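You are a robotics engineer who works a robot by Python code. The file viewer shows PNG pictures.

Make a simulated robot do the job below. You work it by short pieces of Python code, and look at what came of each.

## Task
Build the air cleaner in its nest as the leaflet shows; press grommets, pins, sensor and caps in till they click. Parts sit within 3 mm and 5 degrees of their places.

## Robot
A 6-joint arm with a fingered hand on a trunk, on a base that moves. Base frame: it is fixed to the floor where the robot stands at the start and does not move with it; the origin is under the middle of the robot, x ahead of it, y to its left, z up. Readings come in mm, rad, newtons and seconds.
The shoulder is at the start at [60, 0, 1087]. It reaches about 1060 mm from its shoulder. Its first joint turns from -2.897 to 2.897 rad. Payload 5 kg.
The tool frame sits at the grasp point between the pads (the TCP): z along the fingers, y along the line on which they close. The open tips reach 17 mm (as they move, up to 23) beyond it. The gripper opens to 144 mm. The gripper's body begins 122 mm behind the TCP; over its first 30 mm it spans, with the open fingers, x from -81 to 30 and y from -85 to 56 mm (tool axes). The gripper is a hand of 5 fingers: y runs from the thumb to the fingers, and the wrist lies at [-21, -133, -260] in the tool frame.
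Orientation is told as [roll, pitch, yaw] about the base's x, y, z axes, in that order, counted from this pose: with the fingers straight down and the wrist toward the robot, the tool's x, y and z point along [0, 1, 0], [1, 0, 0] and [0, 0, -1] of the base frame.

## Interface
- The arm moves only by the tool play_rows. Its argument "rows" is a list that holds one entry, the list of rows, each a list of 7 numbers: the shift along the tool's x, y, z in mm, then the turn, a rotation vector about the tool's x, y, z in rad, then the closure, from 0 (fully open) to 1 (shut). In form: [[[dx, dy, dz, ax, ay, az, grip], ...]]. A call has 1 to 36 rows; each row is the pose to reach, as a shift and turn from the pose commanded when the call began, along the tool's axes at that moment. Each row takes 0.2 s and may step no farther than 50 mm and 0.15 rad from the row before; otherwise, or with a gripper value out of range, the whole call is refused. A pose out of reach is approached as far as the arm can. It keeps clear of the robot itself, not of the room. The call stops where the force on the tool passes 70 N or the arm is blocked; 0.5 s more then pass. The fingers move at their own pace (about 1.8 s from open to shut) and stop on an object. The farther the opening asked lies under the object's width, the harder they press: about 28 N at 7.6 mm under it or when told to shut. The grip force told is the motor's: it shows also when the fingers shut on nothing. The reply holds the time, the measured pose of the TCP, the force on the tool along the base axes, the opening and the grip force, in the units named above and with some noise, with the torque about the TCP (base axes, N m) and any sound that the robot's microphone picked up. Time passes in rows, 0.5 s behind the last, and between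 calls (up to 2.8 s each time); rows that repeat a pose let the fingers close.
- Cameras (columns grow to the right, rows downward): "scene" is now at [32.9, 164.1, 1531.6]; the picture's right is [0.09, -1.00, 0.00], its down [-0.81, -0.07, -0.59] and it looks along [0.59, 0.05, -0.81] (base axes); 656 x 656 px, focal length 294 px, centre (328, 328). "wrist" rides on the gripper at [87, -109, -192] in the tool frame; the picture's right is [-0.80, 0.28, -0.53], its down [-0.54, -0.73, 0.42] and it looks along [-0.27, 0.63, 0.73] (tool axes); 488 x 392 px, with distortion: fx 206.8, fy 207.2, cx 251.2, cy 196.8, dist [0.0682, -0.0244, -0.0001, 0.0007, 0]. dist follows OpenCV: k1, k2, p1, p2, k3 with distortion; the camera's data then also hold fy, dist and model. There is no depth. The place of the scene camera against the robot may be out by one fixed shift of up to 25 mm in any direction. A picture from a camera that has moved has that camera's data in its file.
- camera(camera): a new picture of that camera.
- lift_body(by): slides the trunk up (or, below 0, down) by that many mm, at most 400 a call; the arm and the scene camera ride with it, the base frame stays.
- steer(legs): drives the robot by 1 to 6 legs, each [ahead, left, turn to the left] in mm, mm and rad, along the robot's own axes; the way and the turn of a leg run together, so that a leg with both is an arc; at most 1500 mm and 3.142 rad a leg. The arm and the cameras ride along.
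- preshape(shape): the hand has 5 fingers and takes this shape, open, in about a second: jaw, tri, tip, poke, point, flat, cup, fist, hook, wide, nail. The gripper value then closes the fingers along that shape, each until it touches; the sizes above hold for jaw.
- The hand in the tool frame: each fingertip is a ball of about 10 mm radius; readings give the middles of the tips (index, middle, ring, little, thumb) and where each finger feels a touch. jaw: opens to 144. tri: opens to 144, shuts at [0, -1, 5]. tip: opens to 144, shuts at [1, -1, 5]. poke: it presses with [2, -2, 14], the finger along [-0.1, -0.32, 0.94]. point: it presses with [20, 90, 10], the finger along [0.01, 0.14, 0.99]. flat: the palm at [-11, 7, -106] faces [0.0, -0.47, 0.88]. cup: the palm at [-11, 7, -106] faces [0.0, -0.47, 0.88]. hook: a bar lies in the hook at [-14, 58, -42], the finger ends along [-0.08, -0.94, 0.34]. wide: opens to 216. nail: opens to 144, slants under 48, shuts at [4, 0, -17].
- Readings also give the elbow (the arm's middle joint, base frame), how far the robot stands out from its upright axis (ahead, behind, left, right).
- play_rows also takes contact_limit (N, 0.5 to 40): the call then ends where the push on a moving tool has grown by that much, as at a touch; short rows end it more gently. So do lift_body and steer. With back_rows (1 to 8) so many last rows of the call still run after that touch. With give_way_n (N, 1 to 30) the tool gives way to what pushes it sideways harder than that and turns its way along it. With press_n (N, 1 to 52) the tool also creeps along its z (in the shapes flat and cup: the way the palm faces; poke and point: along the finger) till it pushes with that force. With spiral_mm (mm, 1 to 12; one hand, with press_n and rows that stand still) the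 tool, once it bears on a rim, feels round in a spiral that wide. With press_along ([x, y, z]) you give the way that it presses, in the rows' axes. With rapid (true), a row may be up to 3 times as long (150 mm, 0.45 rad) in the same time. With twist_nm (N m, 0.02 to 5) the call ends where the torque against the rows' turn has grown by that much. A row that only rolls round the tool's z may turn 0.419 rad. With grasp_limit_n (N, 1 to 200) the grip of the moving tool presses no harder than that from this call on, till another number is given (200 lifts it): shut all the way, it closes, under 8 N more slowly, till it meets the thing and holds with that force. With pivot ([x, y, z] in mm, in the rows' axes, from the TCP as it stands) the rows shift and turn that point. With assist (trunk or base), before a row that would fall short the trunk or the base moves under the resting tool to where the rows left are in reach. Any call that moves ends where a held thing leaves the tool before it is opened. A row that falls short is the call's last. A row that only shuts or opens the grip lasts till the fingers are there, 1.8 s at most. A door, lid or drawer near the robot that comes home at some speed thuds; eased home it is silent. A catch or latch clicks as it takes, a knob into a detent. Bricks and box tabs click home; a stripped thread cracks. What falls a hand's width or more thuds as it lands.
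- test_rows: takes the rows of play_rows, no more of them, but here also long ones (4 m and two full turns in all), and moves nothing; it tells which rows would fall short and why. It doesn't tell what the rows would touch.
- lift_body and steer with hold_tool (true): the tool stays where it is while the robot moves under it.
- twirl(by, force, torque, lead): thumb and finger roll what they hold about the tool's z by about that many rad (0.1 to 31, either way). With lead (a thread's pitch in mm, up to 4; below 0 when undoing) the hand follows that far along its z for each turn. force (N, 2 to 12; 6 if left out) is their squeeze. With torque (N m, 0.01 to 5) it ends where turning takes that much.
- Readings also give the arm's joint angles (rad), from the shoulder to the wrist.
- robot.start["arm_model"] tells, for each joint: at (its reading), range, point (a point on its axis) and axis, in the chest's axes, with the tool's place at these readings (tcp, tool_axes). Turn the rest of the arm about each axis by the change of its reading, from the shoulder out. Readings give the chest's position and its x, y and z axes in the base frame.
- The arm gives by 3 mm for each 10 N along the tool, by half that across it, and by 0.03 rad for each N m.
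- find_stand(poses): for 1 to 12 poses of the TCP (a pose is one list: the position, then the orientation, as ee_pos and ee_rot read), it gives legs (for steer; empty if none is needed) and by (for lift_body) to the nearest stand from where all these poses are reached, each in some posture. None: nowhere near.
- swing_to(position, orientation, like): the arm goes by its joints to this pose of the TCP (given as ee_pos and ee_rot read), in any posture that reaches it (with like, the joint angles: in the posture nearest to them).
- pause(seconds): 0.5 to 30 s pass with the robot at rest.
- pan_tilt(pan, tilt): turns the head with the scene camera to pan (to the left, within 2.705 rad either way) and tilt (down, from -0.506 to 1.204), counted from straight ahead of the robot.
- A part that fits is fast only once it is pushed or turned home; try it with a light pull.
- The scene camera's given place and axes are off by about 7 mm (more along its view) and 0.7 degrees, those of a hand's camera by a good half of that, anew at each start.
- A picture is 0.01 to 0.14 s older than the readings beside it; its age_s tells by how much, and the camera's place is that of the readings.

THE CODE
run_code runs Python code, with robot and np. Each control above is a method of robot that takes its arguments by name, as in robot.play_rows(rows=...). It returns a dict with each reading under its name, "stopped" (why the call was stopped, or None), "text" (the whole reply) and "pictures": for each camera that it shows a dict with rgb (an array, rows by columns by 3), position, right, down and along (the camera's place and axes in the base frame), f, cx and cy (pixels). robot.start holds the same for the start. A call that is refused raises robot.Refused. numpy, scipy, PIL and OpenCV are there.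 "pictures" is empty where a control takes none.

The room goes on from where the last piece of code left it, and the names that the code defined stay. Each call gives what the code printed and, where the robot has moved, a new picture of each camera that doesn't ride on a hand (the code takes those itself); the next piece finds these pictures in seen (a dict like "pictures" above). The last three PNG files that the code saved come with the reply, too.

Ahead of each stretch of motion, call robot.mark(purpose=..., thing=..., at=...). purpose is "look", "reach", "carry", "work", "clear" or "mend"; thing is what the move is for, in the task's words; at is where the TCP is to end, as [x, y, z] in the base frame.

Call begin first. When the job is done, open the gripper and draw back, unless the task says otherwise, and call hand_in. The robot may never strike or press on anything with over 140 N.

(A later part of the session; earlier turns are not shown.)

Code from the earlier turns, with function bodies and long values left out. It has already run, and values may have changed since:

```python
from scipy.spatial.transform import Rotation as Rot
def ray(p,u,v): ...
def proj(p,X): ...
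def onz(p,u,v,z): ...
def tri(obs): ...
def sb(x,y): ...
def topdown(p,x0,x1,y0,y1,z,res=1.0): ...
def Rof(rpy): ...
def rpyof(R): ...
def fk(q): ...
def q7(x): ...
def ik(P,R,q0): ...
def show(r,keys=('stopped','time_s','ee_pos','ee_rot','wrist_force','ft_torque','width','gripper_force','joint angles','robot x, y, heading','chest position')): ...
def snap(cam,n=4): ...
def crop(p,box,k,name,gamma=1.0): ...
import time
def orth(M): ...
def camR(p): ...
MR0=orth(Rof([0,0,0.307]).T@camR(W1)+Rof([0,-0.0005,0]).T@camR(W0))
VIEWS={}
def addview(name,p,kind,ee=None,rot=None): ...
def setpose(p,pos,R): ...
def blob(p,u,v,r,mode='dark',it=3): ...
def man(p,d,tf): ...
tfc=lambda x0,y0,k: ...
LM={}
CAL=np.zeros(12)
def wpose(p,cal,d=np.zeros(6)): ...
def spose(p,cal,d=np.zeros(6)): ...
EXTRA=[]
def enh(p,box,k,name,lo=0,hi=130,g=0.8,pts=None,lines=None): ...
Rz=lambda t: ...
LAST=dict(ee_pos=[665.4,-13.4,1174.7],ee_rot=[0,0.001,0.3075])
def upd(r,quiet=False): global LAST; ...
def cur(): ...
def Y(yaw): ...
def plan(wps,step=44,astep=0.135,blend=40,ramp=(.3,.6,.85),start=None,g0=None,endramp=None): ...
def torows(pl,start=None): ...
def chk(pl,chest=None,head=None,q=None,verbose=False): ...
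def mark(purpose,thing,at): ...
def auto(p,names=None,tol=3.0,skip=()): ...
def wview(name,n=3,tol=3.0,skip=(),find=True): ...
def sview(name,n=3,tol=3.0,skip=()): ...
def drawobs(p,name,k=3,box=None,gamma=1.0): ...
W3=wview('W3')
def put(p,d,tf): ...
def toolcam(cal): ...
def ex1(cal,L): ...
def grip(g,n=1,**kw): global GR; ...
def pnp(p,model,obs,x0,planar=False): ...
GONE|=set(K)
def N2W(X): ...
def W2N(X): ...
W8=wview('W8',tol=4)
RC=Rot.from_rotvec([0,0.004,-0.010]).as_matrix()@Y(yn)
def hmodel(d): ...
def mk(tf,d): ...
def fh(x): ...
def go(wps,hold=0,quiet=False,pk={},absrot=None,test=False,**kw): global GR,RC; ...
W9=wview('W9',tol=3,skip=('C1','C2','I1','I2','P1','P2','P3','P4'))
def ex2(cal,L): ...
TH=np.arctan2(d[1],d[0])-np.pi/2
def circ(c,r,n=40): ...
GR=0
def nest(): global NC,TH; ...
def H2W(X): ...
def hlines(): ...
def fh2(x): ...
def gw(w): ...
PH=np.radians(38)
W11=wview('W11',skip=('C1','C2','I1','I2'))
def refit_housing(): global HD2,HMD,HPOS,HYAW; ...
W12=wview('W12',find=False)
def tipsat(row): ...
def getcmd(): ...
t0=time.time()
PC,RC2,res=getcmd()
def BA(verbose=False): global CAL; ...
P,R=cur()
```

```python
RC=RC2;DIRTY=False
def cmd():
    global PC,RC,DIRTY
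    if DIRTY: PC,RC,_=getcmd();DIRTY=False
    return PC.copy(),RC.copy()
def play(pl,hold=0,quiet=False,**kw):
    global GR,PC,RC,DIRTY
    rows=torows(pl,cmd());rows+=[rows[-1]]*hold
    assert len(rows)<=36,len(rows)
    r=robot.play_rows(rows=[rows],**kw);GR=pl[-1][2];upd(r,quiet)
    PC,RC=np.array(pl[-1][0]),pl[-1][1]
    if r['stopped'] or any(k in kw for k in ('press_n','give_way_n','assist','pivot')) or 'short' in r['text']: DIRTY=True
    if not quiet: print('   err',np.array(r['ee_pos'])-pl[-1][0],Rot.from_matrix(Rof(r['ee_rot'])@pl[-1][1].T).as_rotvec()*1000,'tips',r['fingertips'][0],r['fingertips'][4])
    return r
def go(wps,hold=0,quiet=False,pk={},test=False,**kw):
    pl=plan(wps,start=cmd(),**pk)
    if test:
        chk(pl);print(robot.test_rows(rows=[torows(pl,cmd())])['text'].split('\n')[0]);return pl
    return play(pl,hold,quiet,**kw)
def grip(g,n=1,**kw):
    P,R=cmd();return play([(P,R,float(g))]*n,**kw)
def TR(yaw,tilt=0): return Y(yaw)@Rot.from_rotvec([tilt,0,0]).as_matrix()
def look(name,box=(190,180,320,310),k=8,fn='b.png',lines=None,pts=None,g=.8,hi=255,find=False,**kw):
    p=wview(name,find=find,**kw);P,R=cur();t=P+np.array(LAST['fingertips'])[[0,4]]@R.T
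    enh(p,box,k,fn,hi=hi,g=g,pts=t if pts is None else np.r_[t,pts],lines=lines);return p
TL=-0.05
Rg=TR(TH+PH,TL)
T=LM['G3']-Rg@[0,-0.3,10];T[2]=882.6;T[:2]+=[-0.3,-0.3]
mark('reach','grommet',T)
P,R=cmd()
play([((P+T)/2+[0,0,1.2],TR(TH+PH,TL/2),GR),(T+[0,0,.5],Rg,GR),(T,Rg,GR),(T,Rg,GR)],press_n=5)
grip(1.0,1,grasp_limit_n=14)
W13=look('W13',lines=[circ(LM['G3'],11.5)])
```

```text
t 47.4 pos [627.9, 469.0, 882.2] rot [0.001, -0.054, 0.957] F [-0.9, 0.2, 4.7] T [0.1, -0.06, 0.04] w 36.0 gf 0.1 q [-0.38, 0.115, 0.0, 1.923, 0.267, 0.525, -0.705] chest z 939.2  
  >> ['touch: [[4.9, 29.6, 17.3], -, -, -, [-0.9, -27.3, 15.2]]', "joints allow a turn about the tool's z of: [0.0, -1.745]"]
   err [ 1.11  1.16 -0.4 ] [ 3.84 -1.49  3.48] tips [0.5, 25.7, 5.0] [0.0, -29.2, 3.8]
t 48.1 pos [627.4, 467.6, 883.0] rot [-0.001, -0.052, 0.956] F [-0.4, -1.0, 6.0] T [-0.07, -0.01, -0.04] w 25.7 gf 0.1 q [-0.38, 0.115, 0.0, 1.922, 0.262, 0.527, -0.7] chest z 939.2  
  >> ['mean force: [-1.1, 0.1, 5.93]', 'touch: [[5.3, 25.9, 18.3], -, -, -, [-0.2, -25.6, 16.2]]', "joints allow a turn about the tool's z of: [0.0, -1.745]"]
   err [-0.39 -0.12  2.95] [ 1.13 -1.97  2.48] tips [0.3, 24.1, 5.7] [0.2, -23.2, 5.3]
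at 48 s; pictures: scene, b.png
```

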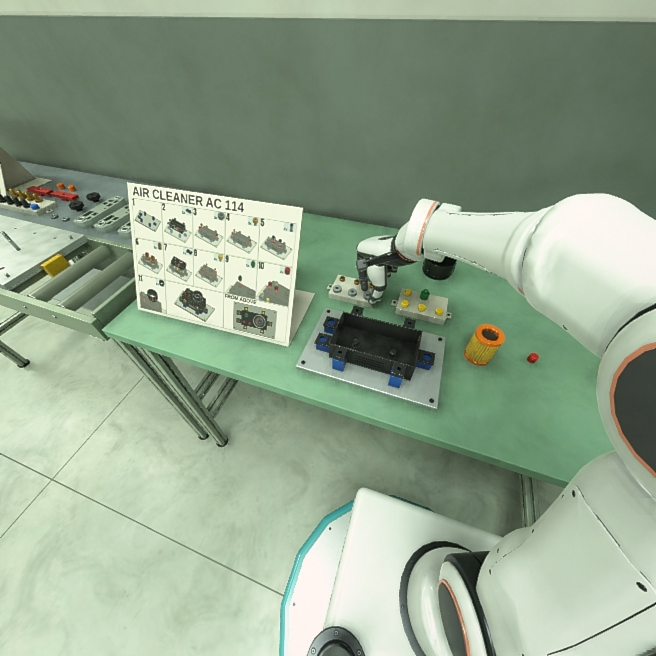

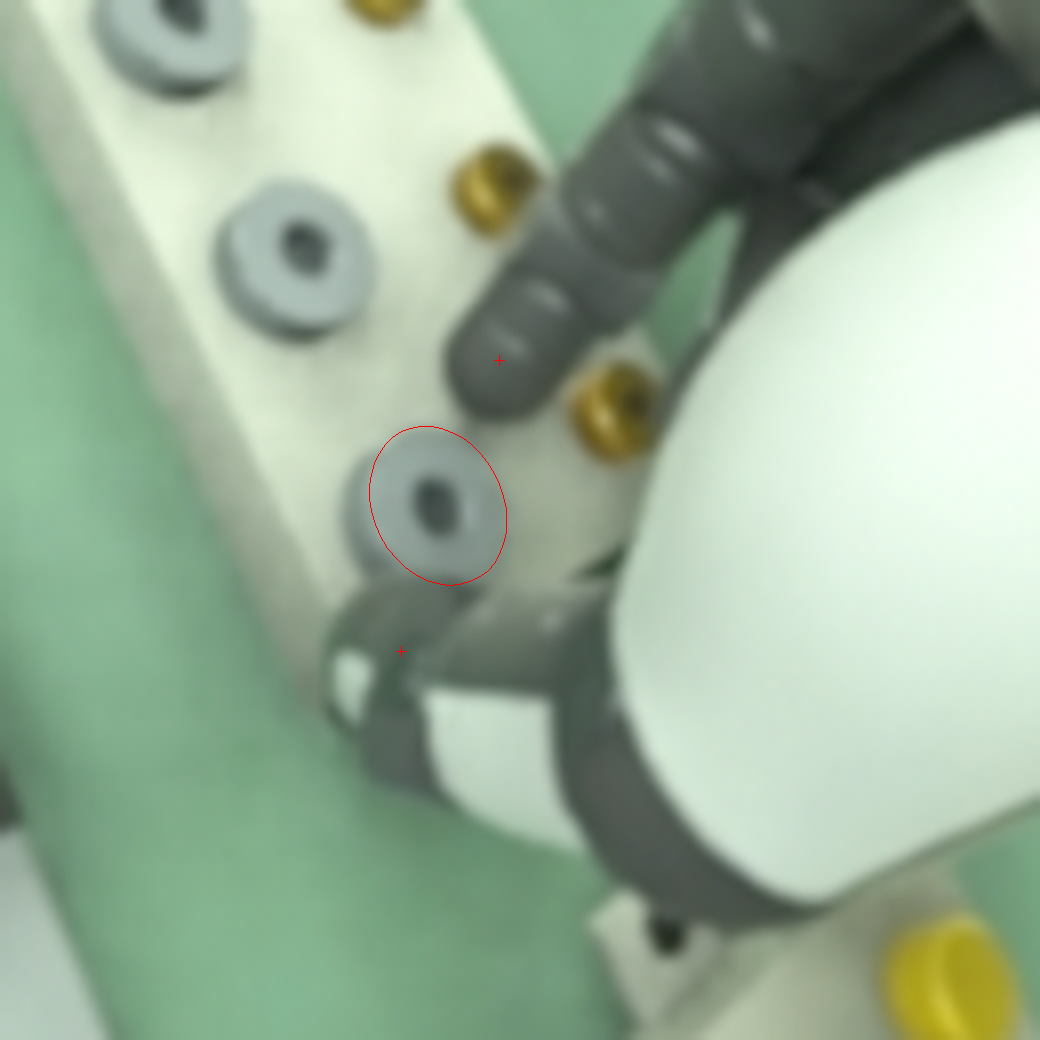

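```python
grip(1.0,3)
W14=look('W14',lines=[circ(LM['G3'],11.5)])
```

```text
t 49.2 pos [627.7, 467.9, 883.3] rot [0.001, -0.053, 0.956] F [0.3, -0.7, 5.8] T [-0.04, 0.05, -0.04] w 15.6 gf 14.2 q [-0.38, 0.115, 0.0, 1.922, 0.262, 0.525, -0.698] chest z 939.2  
  >> ['mean force: [0.15, 0.32, 6.76]', 'touch: [[1.5, 9.6, 8.6], -, -, -, [-1.7, -24.3, 15.2]]', "joints allow a turn about the tool's z of: [0.0, -1.745]"]
   err [-0.09  0.18  3.25] [ 3.1  -0.92  2.58] tips [1.7, 14.1, 5.9] [0.2, -23.2, 5.3]
at 49 s; pictures: scene, b.png
```

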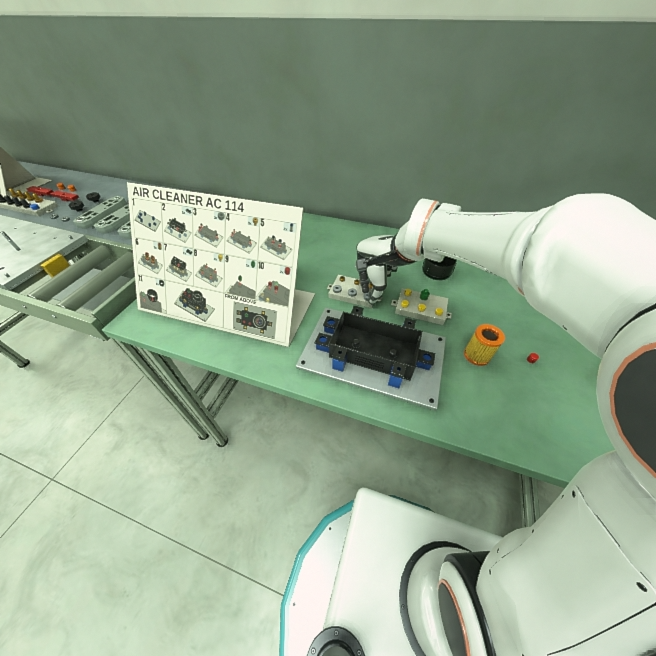

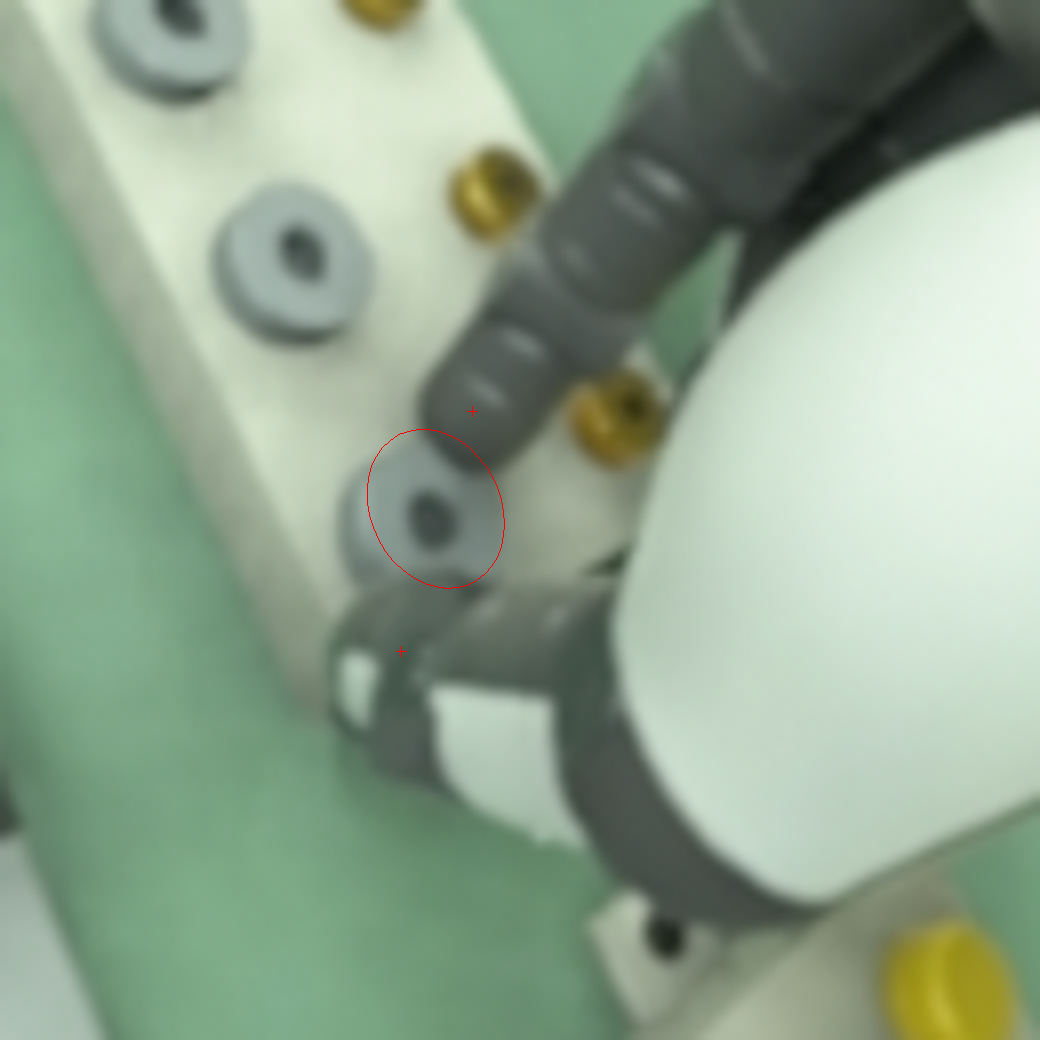

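```python
P,R=cmd();print(P)
T=P+[0,0,3.9]
play([(T,R,1.0)]*3)
W15=look('W15',lines=[circ(LM['G3'],11.5)])
```

```text
[627.79 467.72 880.05]
t 50.1 pos [628.7, 468.2, 884.9] rot [0.002, -0.047, 0.955] F [0.1, 0.0, 0.2] T [-0.01, -0.01, -0.03] w 15.0 gf 14.4 q [-0.382, 0.115, 0.0, 1.916, 0.248, 0.536, -0.691] chest z 939.1  
  >> ['mean force: [0.94, -0.79, -0.79]', 'touch: [[2.2, 7.5, 7.8], -, -, -, [-0.9, -23.5, 13.6]]', "joints allow a turn about the tool's z of: [0.0, -1.745]"]
   err [0.91 0.48 0.95] [-1.21  3.36  1.62] tips [1.7, 14.1, 5.9] [0.2, -23.2, 5.3]
at 50 s; pictures: scene, b.png
```

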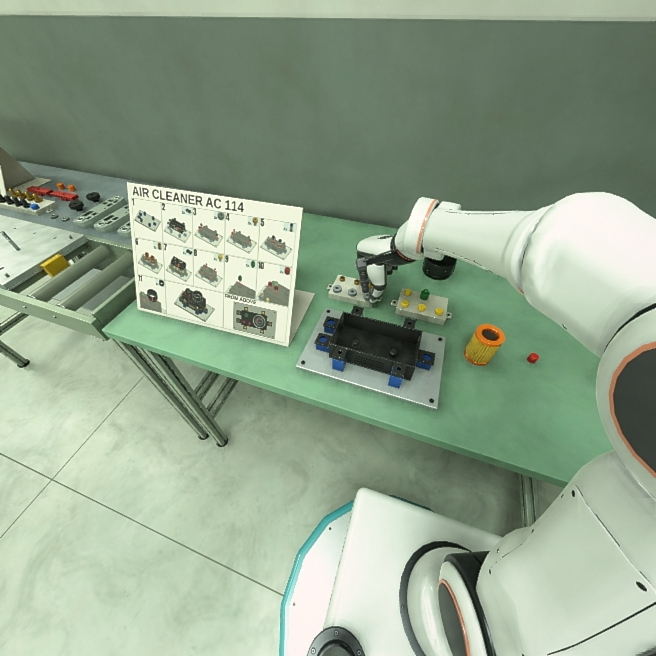

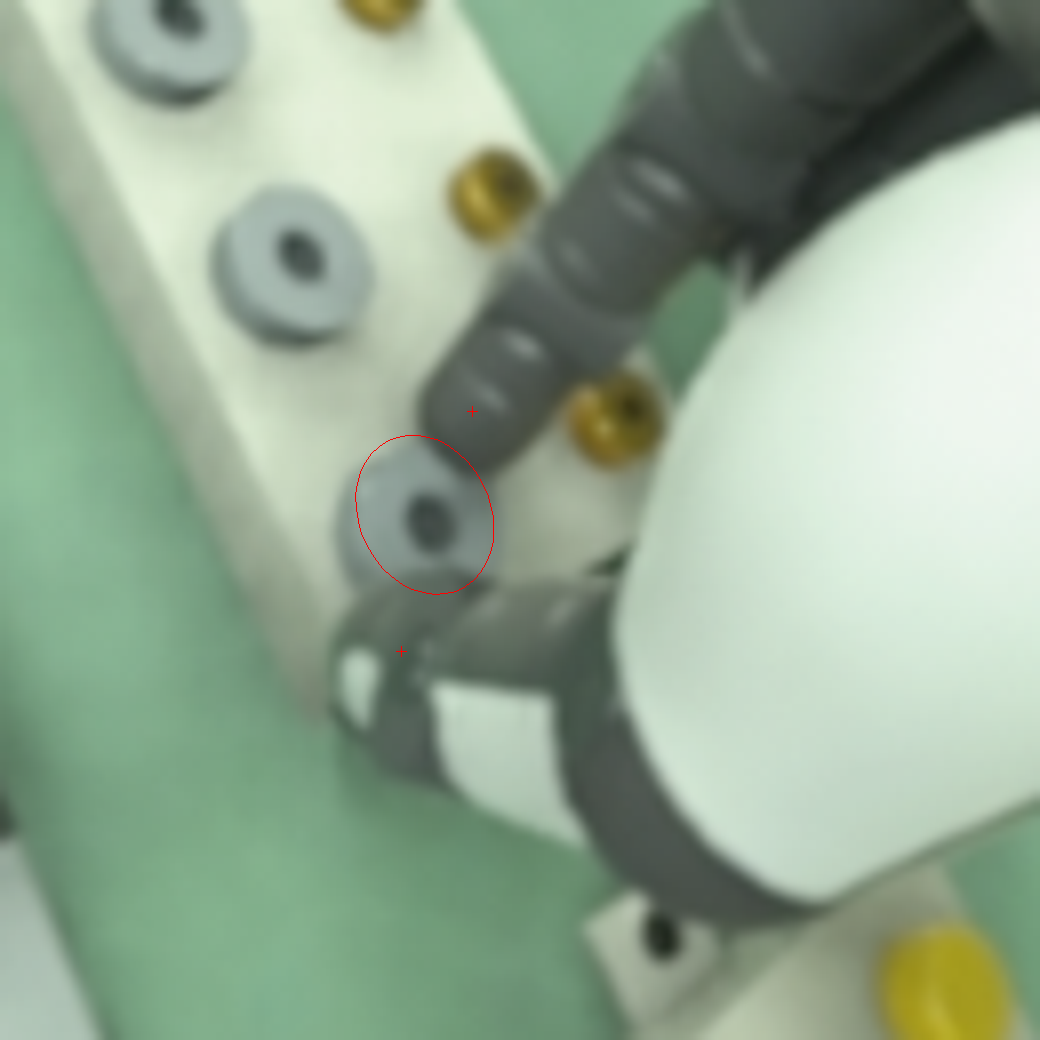

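```python
P,R=cmd()
mark('carry','grommet',P+[0,0,2.5])
play([(P+[0,0,1.5],R,1.0)]+[(P+[0,0,2.5],R,1.0)]*2)
W16=look('W16',lines=[circ(LM['G3'],11.5)])
```

```text
t 51.2 pos [626.7, 468.8, 889.7] rot [0.002, -0.049, 0.957] F [0.7, -0.3, 2.8] T [-0.02, 0.02, -0.01] w 12.1 gf 13.7 q [-0.384, 0.11, 0.0, 1.911, 0.239, 0.546, -0.684] chest z 939.2  
  >> ['touch: [[-0.9, 6.9, 13.2], -, -, -, [-0.8, -13.1, 13.2]]', "joints allow a turn about the tool's z of: [0.0, -1.745]"]
   err [-1.09  1.08  3.25] [0.41 2.21 3.63] tips [1.7, 7.9, 3.1] [-0.4, -12.4, 2.2]
at 51 s; pictures: scene, b.png
```

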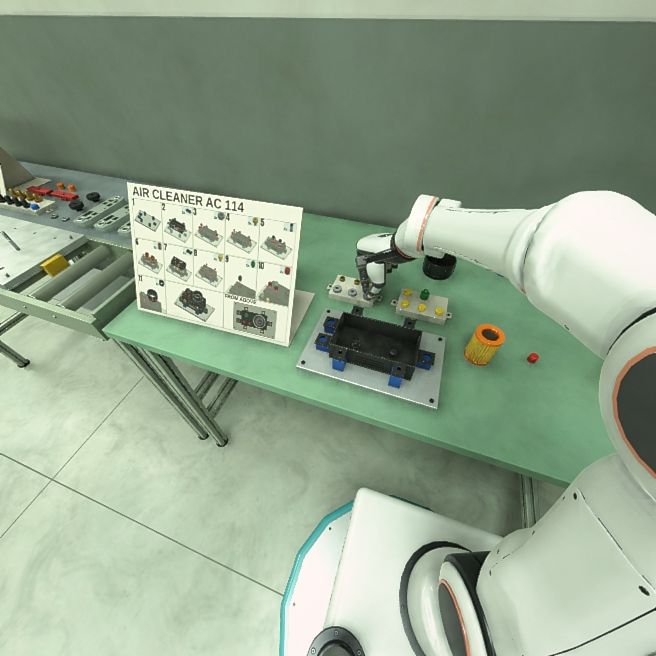

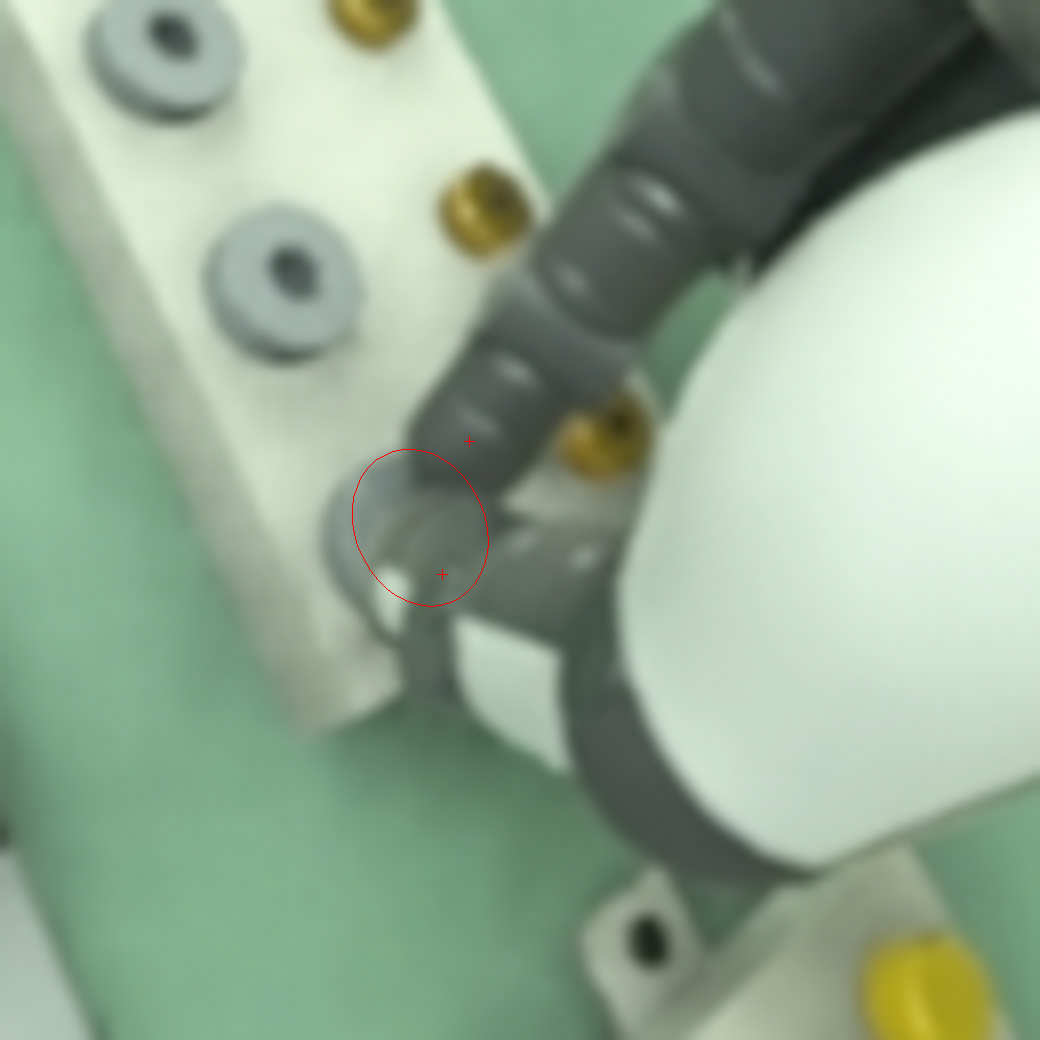

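```python
P,R=cmd()
mark('mend','grommet',P+[0,0,22])
go([(P+[0,0,22],Y(TH+PH),0.9)],pk=dict(step=12))
upd(robot.preshape(shape='nail'));GR=0;print(LAST['text'])
```

```text
t 52.7 pos [628.8, 468.7, 909.5] rot [-0.002, -0.003, 0.956] F [0.4, -0.2, 0.3] T [0.03, -0.02, -0.01] w 13.9 gf 0.1 q [-0.387, 0.117, 0.0, 1.833, 0.119, 0.668, -0.627] chest z 939.2  
  >> ["joints allow a turn about the tool's z of: [2.618, -1.745]"]
   err [1.01 0.98 1.05] [ 1.29 -3.37  2.42] tips [0.5, 17.2, 5.8] [0.5, -18.1, 4.2]
t 53.7 pos [628.9, 468.7, 909.4] rot [-0.002, -0.003, 0.956] F [-0.5, -0.6, 0.0] T [-0.08, -0.04, 0.05] w 137.7 gf 0.0 q [-0.387, 0.117, 0.0, 1.834, 0.119, 0.668, -0.627] chest z 939.2  
time_s: 53.7
ee_pos: [628.9, 468.7, 909.4]
ee_rot: [-0.002, -0.003, 0.956]
wrist_force: [-0.5, -0.6, 0.0]
ft_torque: [-0.08, -0.04, 0.05]
width: 137.7
gripper_force: 0.0
shape: nail
fingertips: [[-0.3, 80.4, 3.3], [-12.8, -4.1, -67.4], [-35.0, -10.2, -77.0], [-51.5, -11.4, -88.6], [-0.1, -82.1, 2.0]]
joint angles: [-0.387, 0.117, 0.0, 1.834, 0.119, 0.668, -0.627]
elbow: [262.8, 91.3, 1286.3]
trunk travel left (down, up): [-349.0, 241.0]
robot x, y, heading: [146.6, 23.2, 0.307]
stands out: [676.0, 319.0, 342.0, 319.0]
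chest position: [146.2, 22.9, 939.2]
chest axes: [[0.953, 0.303, -0.0008], [-0.303, 0.953, -0.001], [0.0005, 0.0012, 1.0]]
head pan, tilt: [0.33, 0.85]
at 54 s; pictures: scene
```

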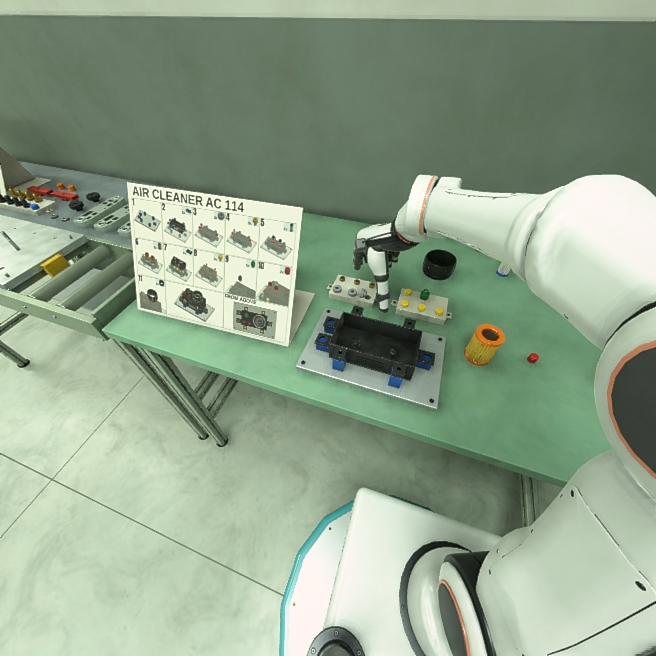

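```python
grip(gw(34),1,grasp_limit_n=200);print(LAST['fingertips'])
W17=look('W17',box=(170,160,340,320),lines=[circ(LM['G3'],11.5)],find=True,skip=('C1','C2','I1','I2'))
drawobs(W17,'a.png',2)
S4=snap('scene');crop(S4,(330,230,430,330),10,'c.png',.7)
```

```text
t 58.4 pos [628.9, 468.7, 909.4] rot [-0.002, -0.003, 0.956] F [-0.1, -0.8, 0.6] T [0.01, 0.0, 0.0] w 35.4 gf 0.0 q [-0.387, 0.117, 0.0, 1.834, 0.119, 0.668, -0.627] chest z 939.2  
  >> ['mean force: [0.27, 0.1, 0.08]', "joints allow a turn about the tool's z of: [2.618, -1.745]"]
   err [1.11 0.98 0.95] [ 1.29 -3.37  2.42] tips [2.9, 25.9, -15.0] [2.1, -29.4, -18.2]
[[2.9, 25.9, -15.0], [-12.7, -5.7, -67.0], [-35.9, -10.0, -78.1], [-51.3, -10.9, -88.0], [2.1, -29.4, -18.2]]
W17 ['NFL', 'H1L', 'P1', 'P2', 'B1', 'B2', 'B3', 'G1', 'G2']
at 58 s; pictures: scene, b.png, a.png, c.png
```

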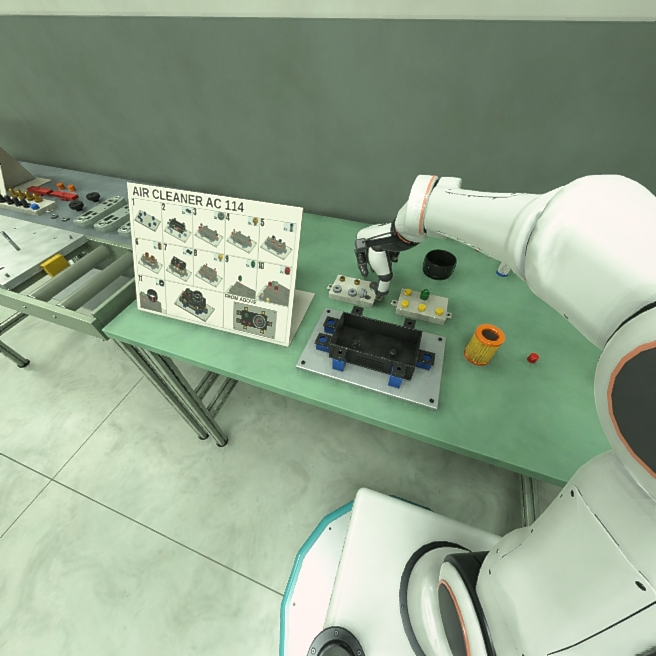

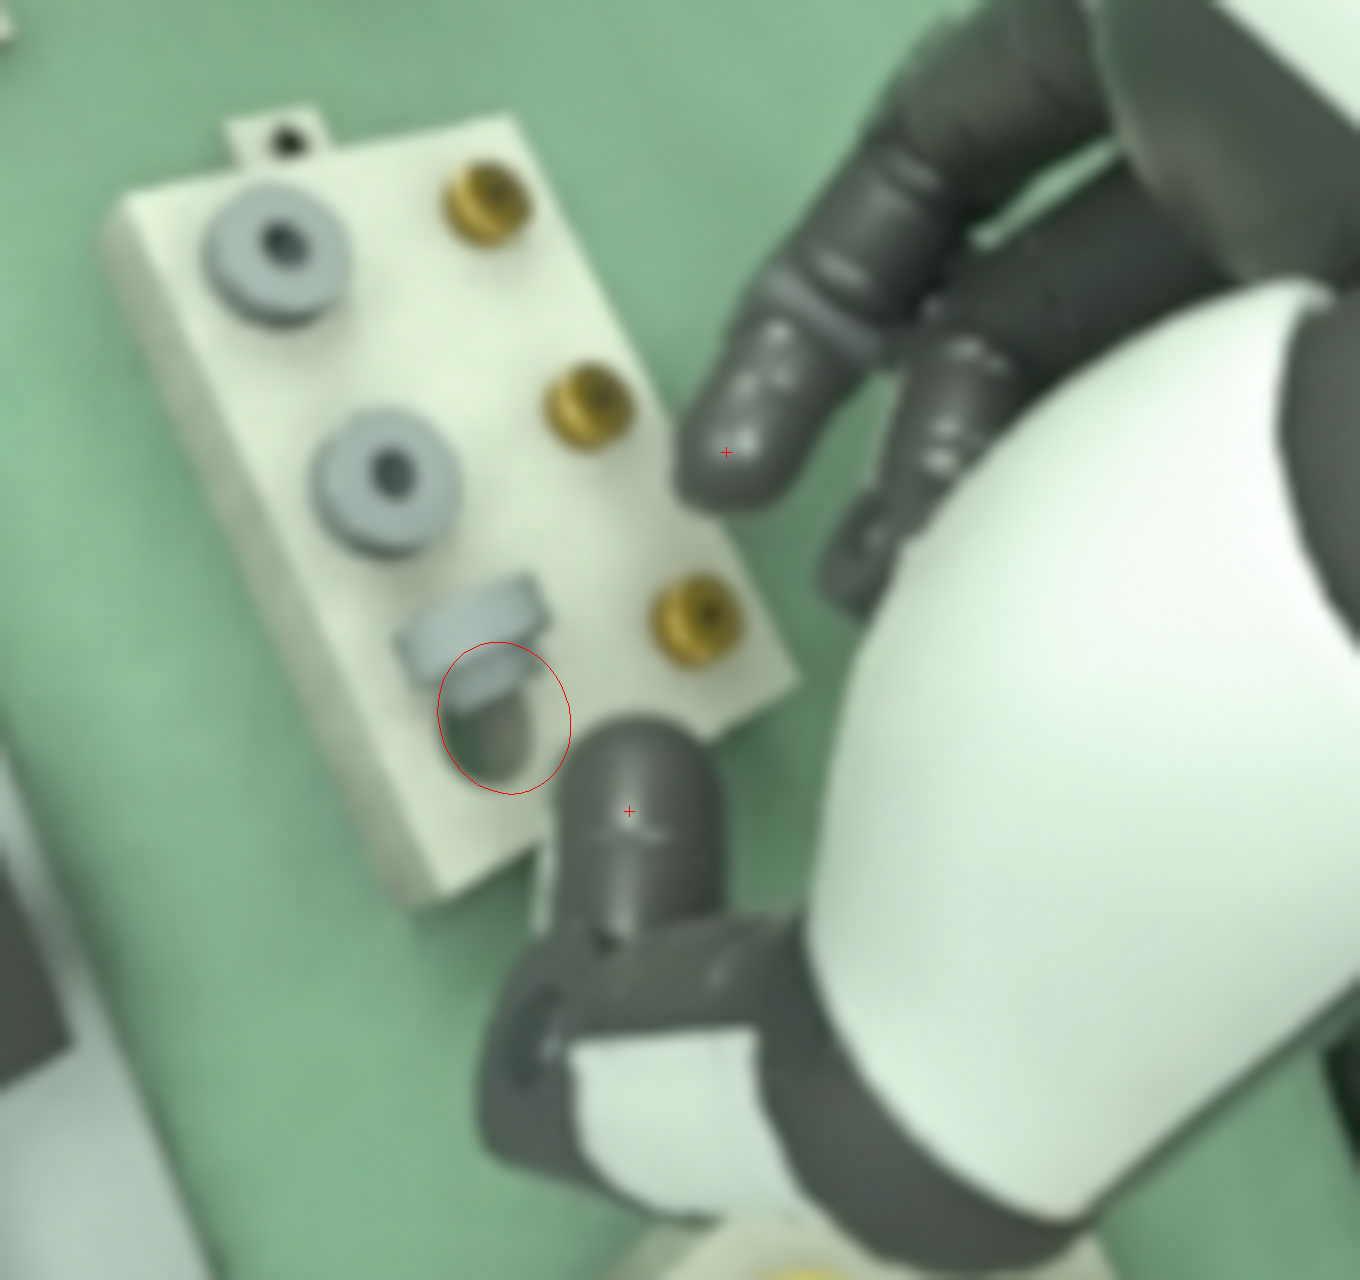

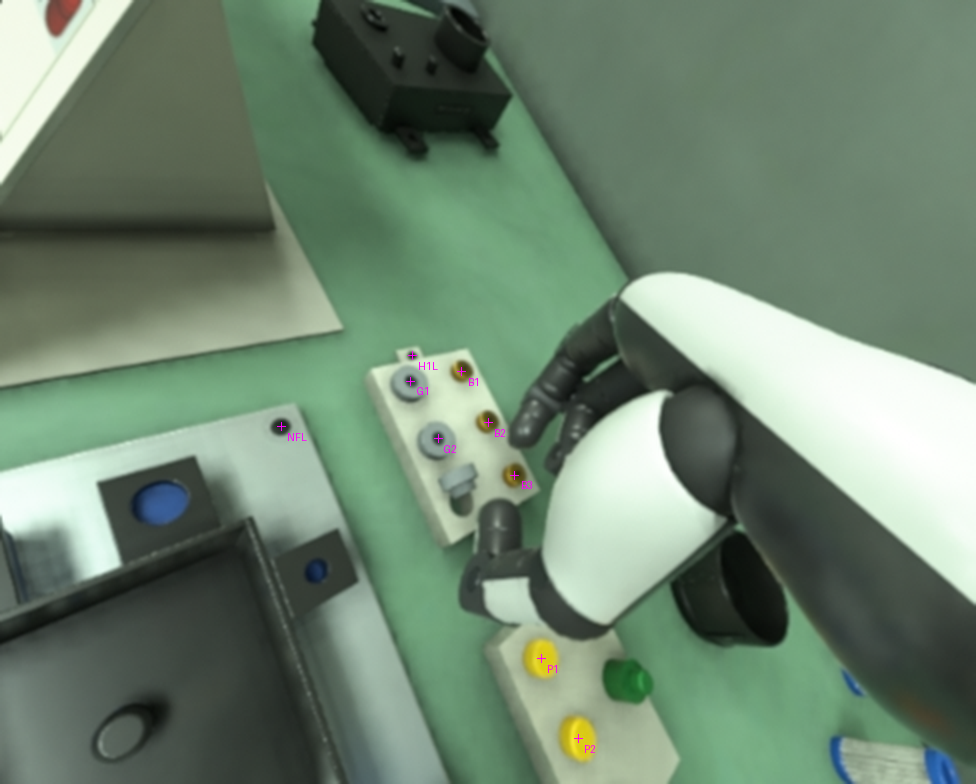

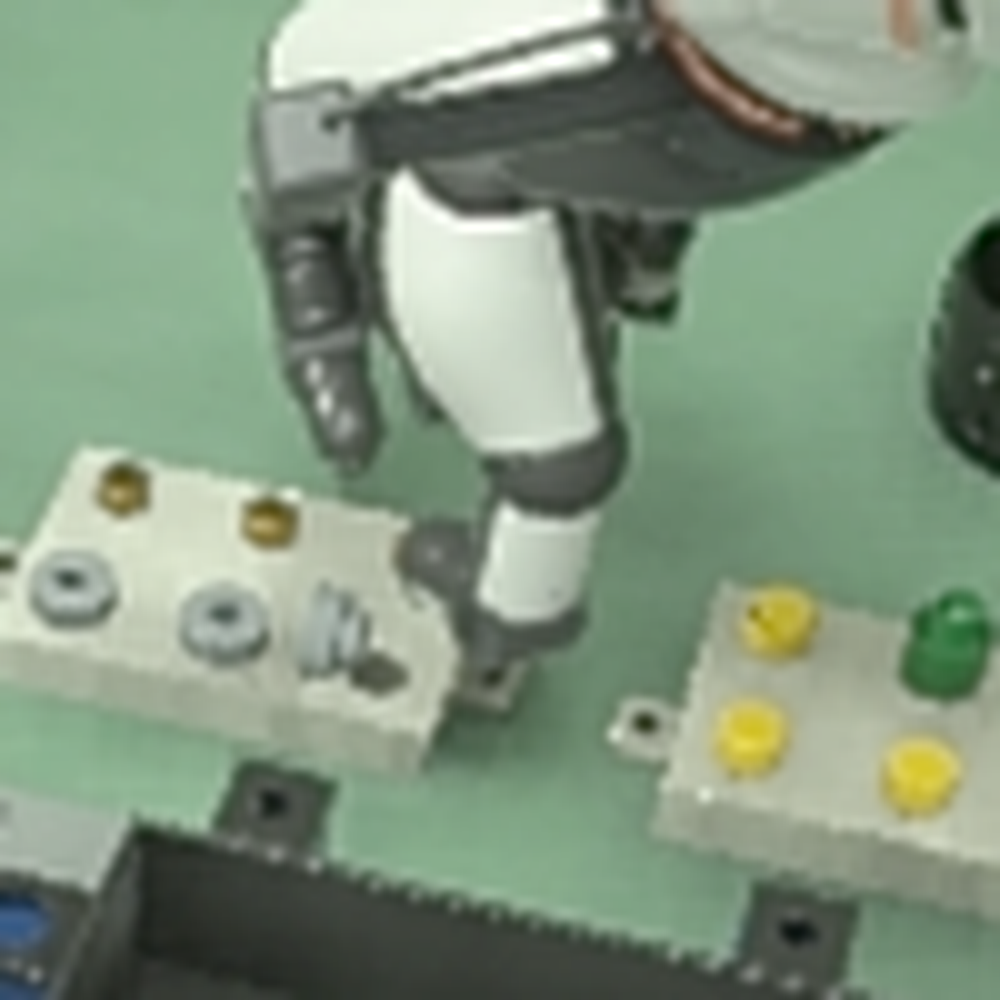

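```python
GONE.add('G3');G3hole=LM['G3'].copy()
S4=sview('S4',6)
W17['obs'].pop('B2',None)
W17b=snap('wrist',8);W17['rgb']=W17b['rgb']
def ex3(cal,L): return np.array([(L['G1'][2]-876.0)/.7])
EXTRA[:]=[ex1,ex2,ex3]
for n in ('H1R','B3'): S4['obs'].pop(n,None)
BA(3);nest();refit_housing();G3hole=LM['G3'].copy()
print({k:W2N(LM[k]) for k in ('G1','G2','G3')})
def circ3(c,ax,r,n=40):
    ax=np.array(ax,float)/np.linalg.norm(ax);u=np.cross(ax,[0.01,0.02,1]);u/=np.linalg.norm(u);v=np.cross(ax,u);t=np.linspace(0,2*np.pi,n+1)[:,None]
    return np.array(c)+r*(np.cos(t)*u+np.sin(t)*v)
def grom(top,ax,fl=7,st=7,R=11.5,r=7.5):
    ax=np.array(ax,float)/np.linalg.norm(ax)
    return [circ3(top,ax,R),circ3(top+fl*ax,ax,R),circ3(top+fl*ax,ax,r),circ3(top+(fl+st)*ax,ax,r)]
ZH=LM['G1'][2]-7
top=N2W([160,78,ZH+11.5])[0];ax=Rz(TH)@[0.1,-1,0]
L=grom(top,ax)+[circ(np.r_[G3hole[:2],ZH],7.5)]
enh(W17,(205,205,260,270),18,'a.png',hi=255,g=1,lines=L)
enh(S4,(345,280,380,305),30,'b.png',hi=255,g=1,lines=L)
enh(W17,(205,205,260,270),18,'c.png',lo=60,hi=230,g=1)
```

```text
S4 ['NFL', 'NFR', 'NNL', 'NNR', 'H1L', 'H1R', 'H2L', 'H2R', 'P1', 'P2', 'P3', 'P4', 'B1', 'B2', 'B3', 'C1', 'G1', 'G2']
cal w [-1.09 -0.33  1.01] [3.84 1.58 2.76] sd [0.56 0.65 0.73] [1.69 1.39 0.9 ]
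W12 8 rms 0.14 {} [0.62 0.18 0.12] [-0.08 -0.12  0.13]
W17 8 rms 0.13 {} [-0.37  0.17  0.21] [ 0.21  0.12 -0.09]
S4 16 rms 0.09 {} [-0.04  0.8  -0.18] [-0.09 -0.39 -0.01]
nest [490.65 368.45 862.36] 290.1014537067641
housing [ -0.55  -0.42 911.22] 0.6053368772833689
{'G1': array([159.01, 140.42, 875.57]), 'G2': array([159.07,  98.45, 875.58]), 'G3': array([159.03,  56.57, 875.57])}
at 58 s; pictures: a.png, b.png, c.png
```

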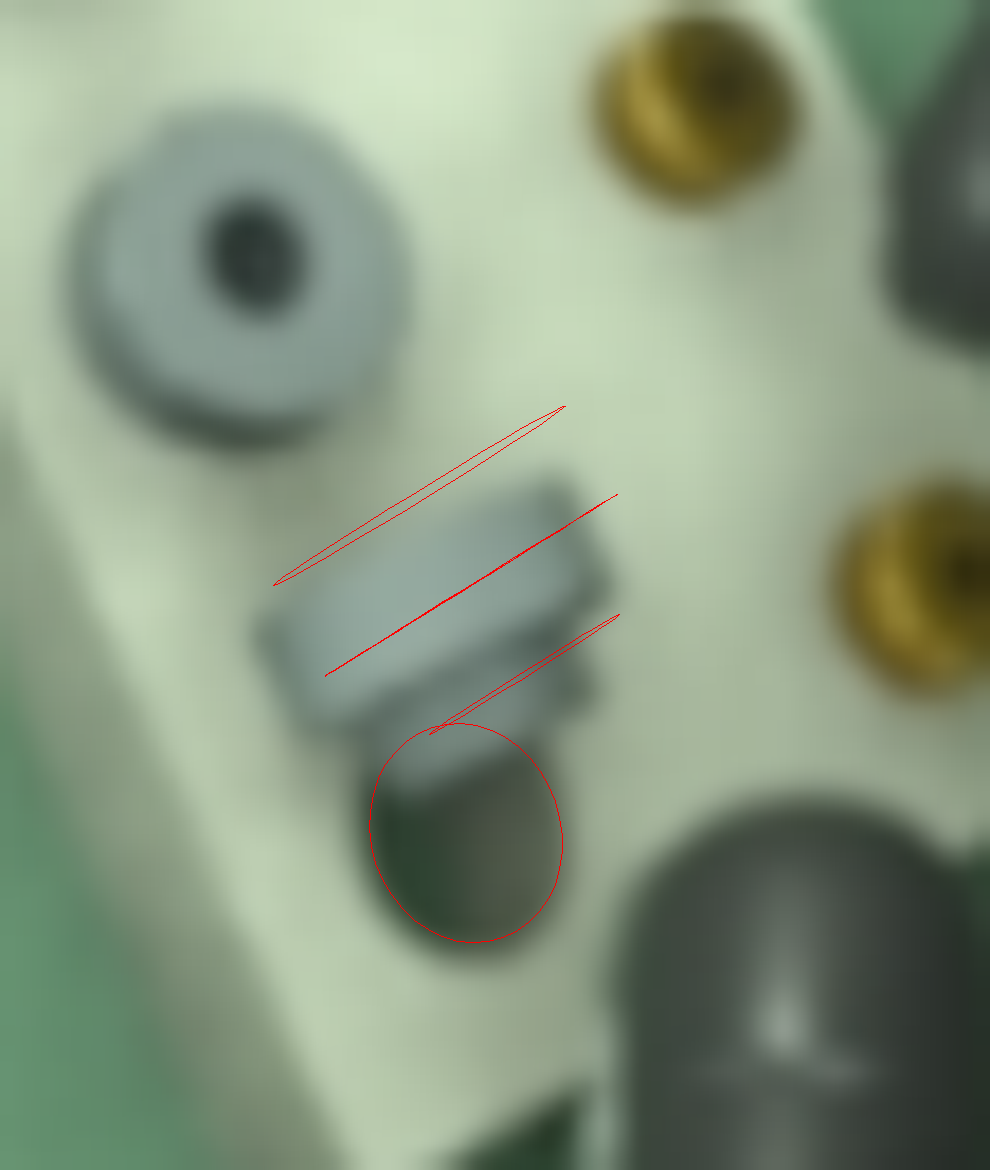

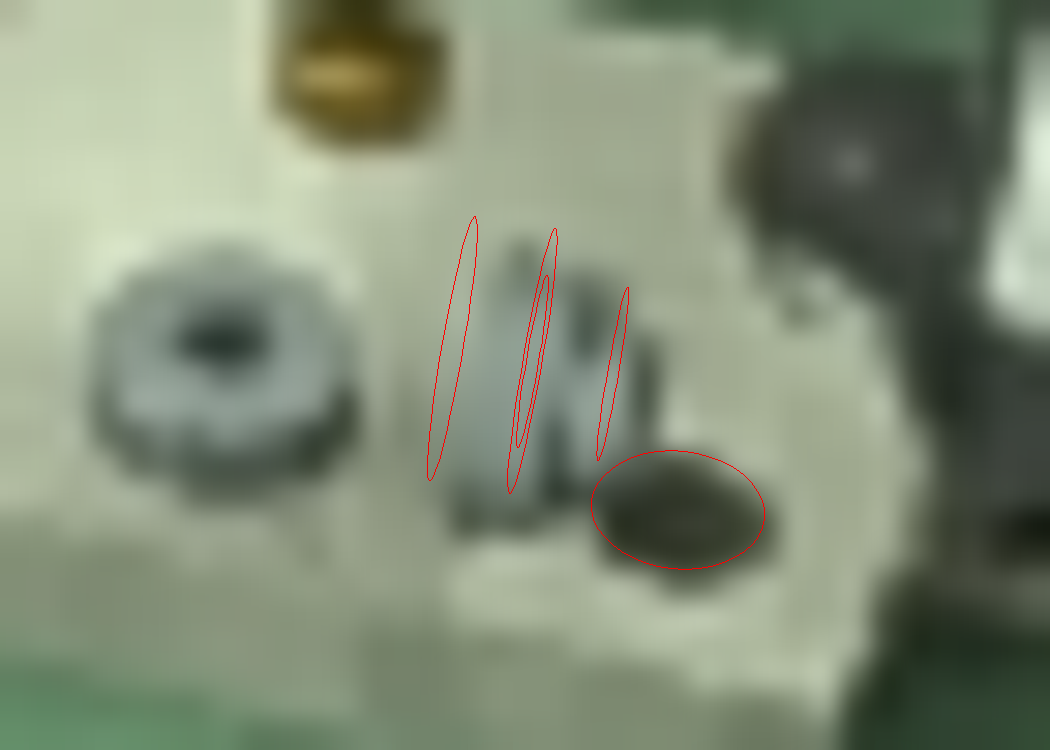

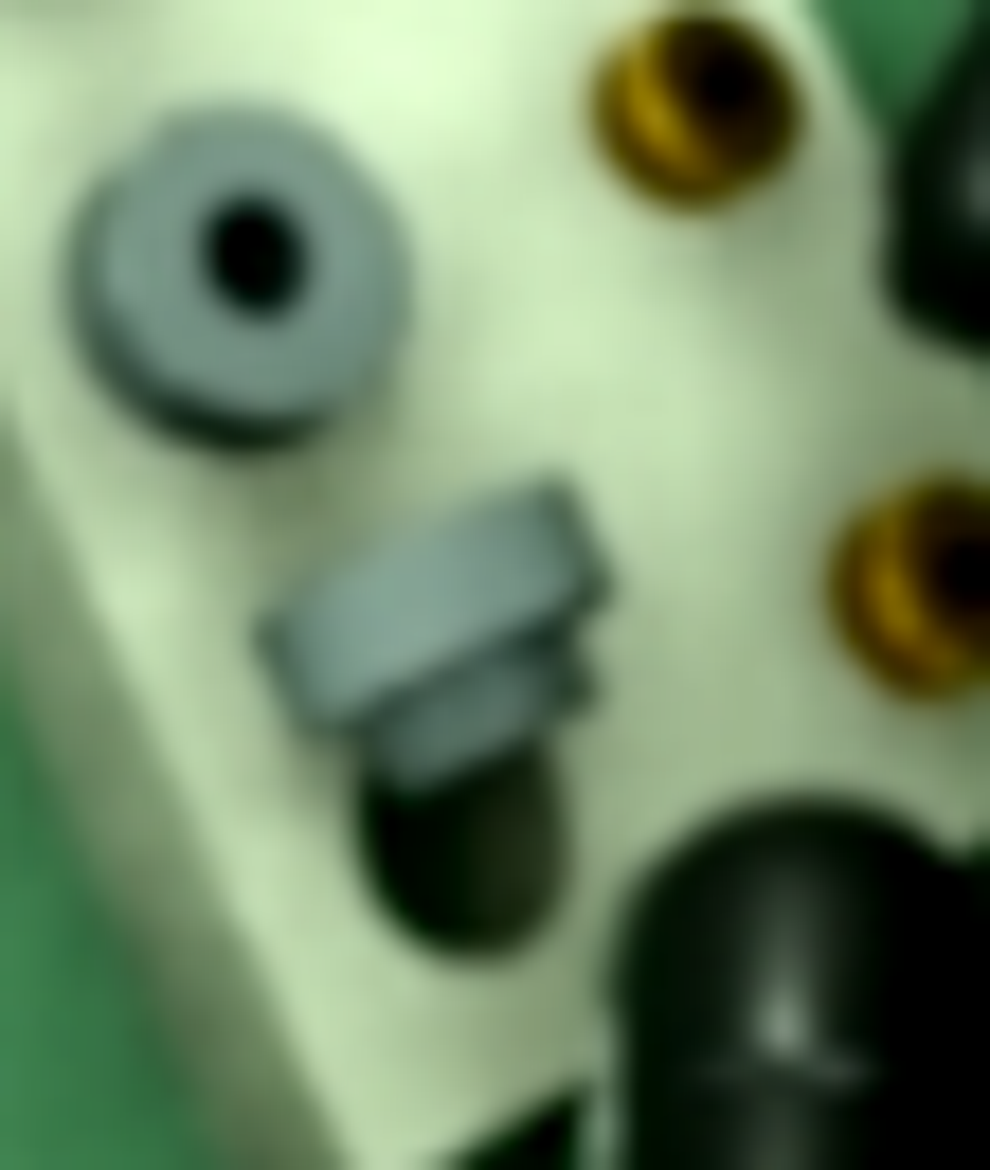

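```python
ZH=867.6
R=Y(TH+PH);it=np.array([2.9,25.9,-15.0])
A=N2W([160.5,88.5,ZH+23.5])[0]-R@it
B=N2W([160.5,76.5,ZH+23.5])[0]-R@it
print(A,B,W2N(A+R@[2,-29,-18]))
mark('mend','grommet',B)
go([(A+[0,0,18],R),(A,None)],pk=dict(step=12,blend=8),contact_limit=3)
W18=look('W18',box=(190,170,320,300),k=8,fn='a.png')
if not LAST['stopped'] and 'touch' not in LAST['text']:
    go([(B,None)],pk=dict(step=3,ramp=(1,)),contact_limit=3)
    W19=look('W19',box=(190,170,320,300),k=8,fn='b.png')
    S5=snap('scene');crop(S5,(335,265,395,315),16,'c.png',.8)
```

```text
[606.5  476.37 876.1 ] [609.93 464.87 876.1 ] [117.79  53.99 894.1 ]
t 60.6 pos [606.3, 477.1, 876.5] rot [-0.002, -0.003, 0.956] F [-0.6, -0.1, 0.6] T [0.02, 0.0, 0.0] w 32.6 gf 0.1 q [-0.433, 0.117, 0.0, 1.92, 0.141, 0.56, -0.569] chest z 939.2  
  >> ["joints allow a turn about the tool's z of: [0.0, -1.92]"]
   err [-0.2   0.73  0.4 ] [ 1.29 -3.37  2.67] tips [3.0, 26.7, -15.4] [3.8, -27.9, -17.5]
t 62.0 pos [609.8, 462.8, 877.7] rot [-0.002, -0.003, 0.956] F [0.6, -1.0, 0.4] T [0.0, 0.03, 0.02] w 32.6 gf 0.1 q [-0.407, 0.103, 0.0, 1.936, 0.173, 0.564, -0.62] chest z 939.2  
  >> ["joints allow a turn about the tool's z of: [0.0, -1.92]"]
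   err [-0.13 -2.07  1.6 ] [ 1.29 -3.37  2.67] tips [3.0, 26.7, -15.4] [3.8, -27.9, -17.5]
at 62 s; pictures: scene, a.png, b.png, c.png
```

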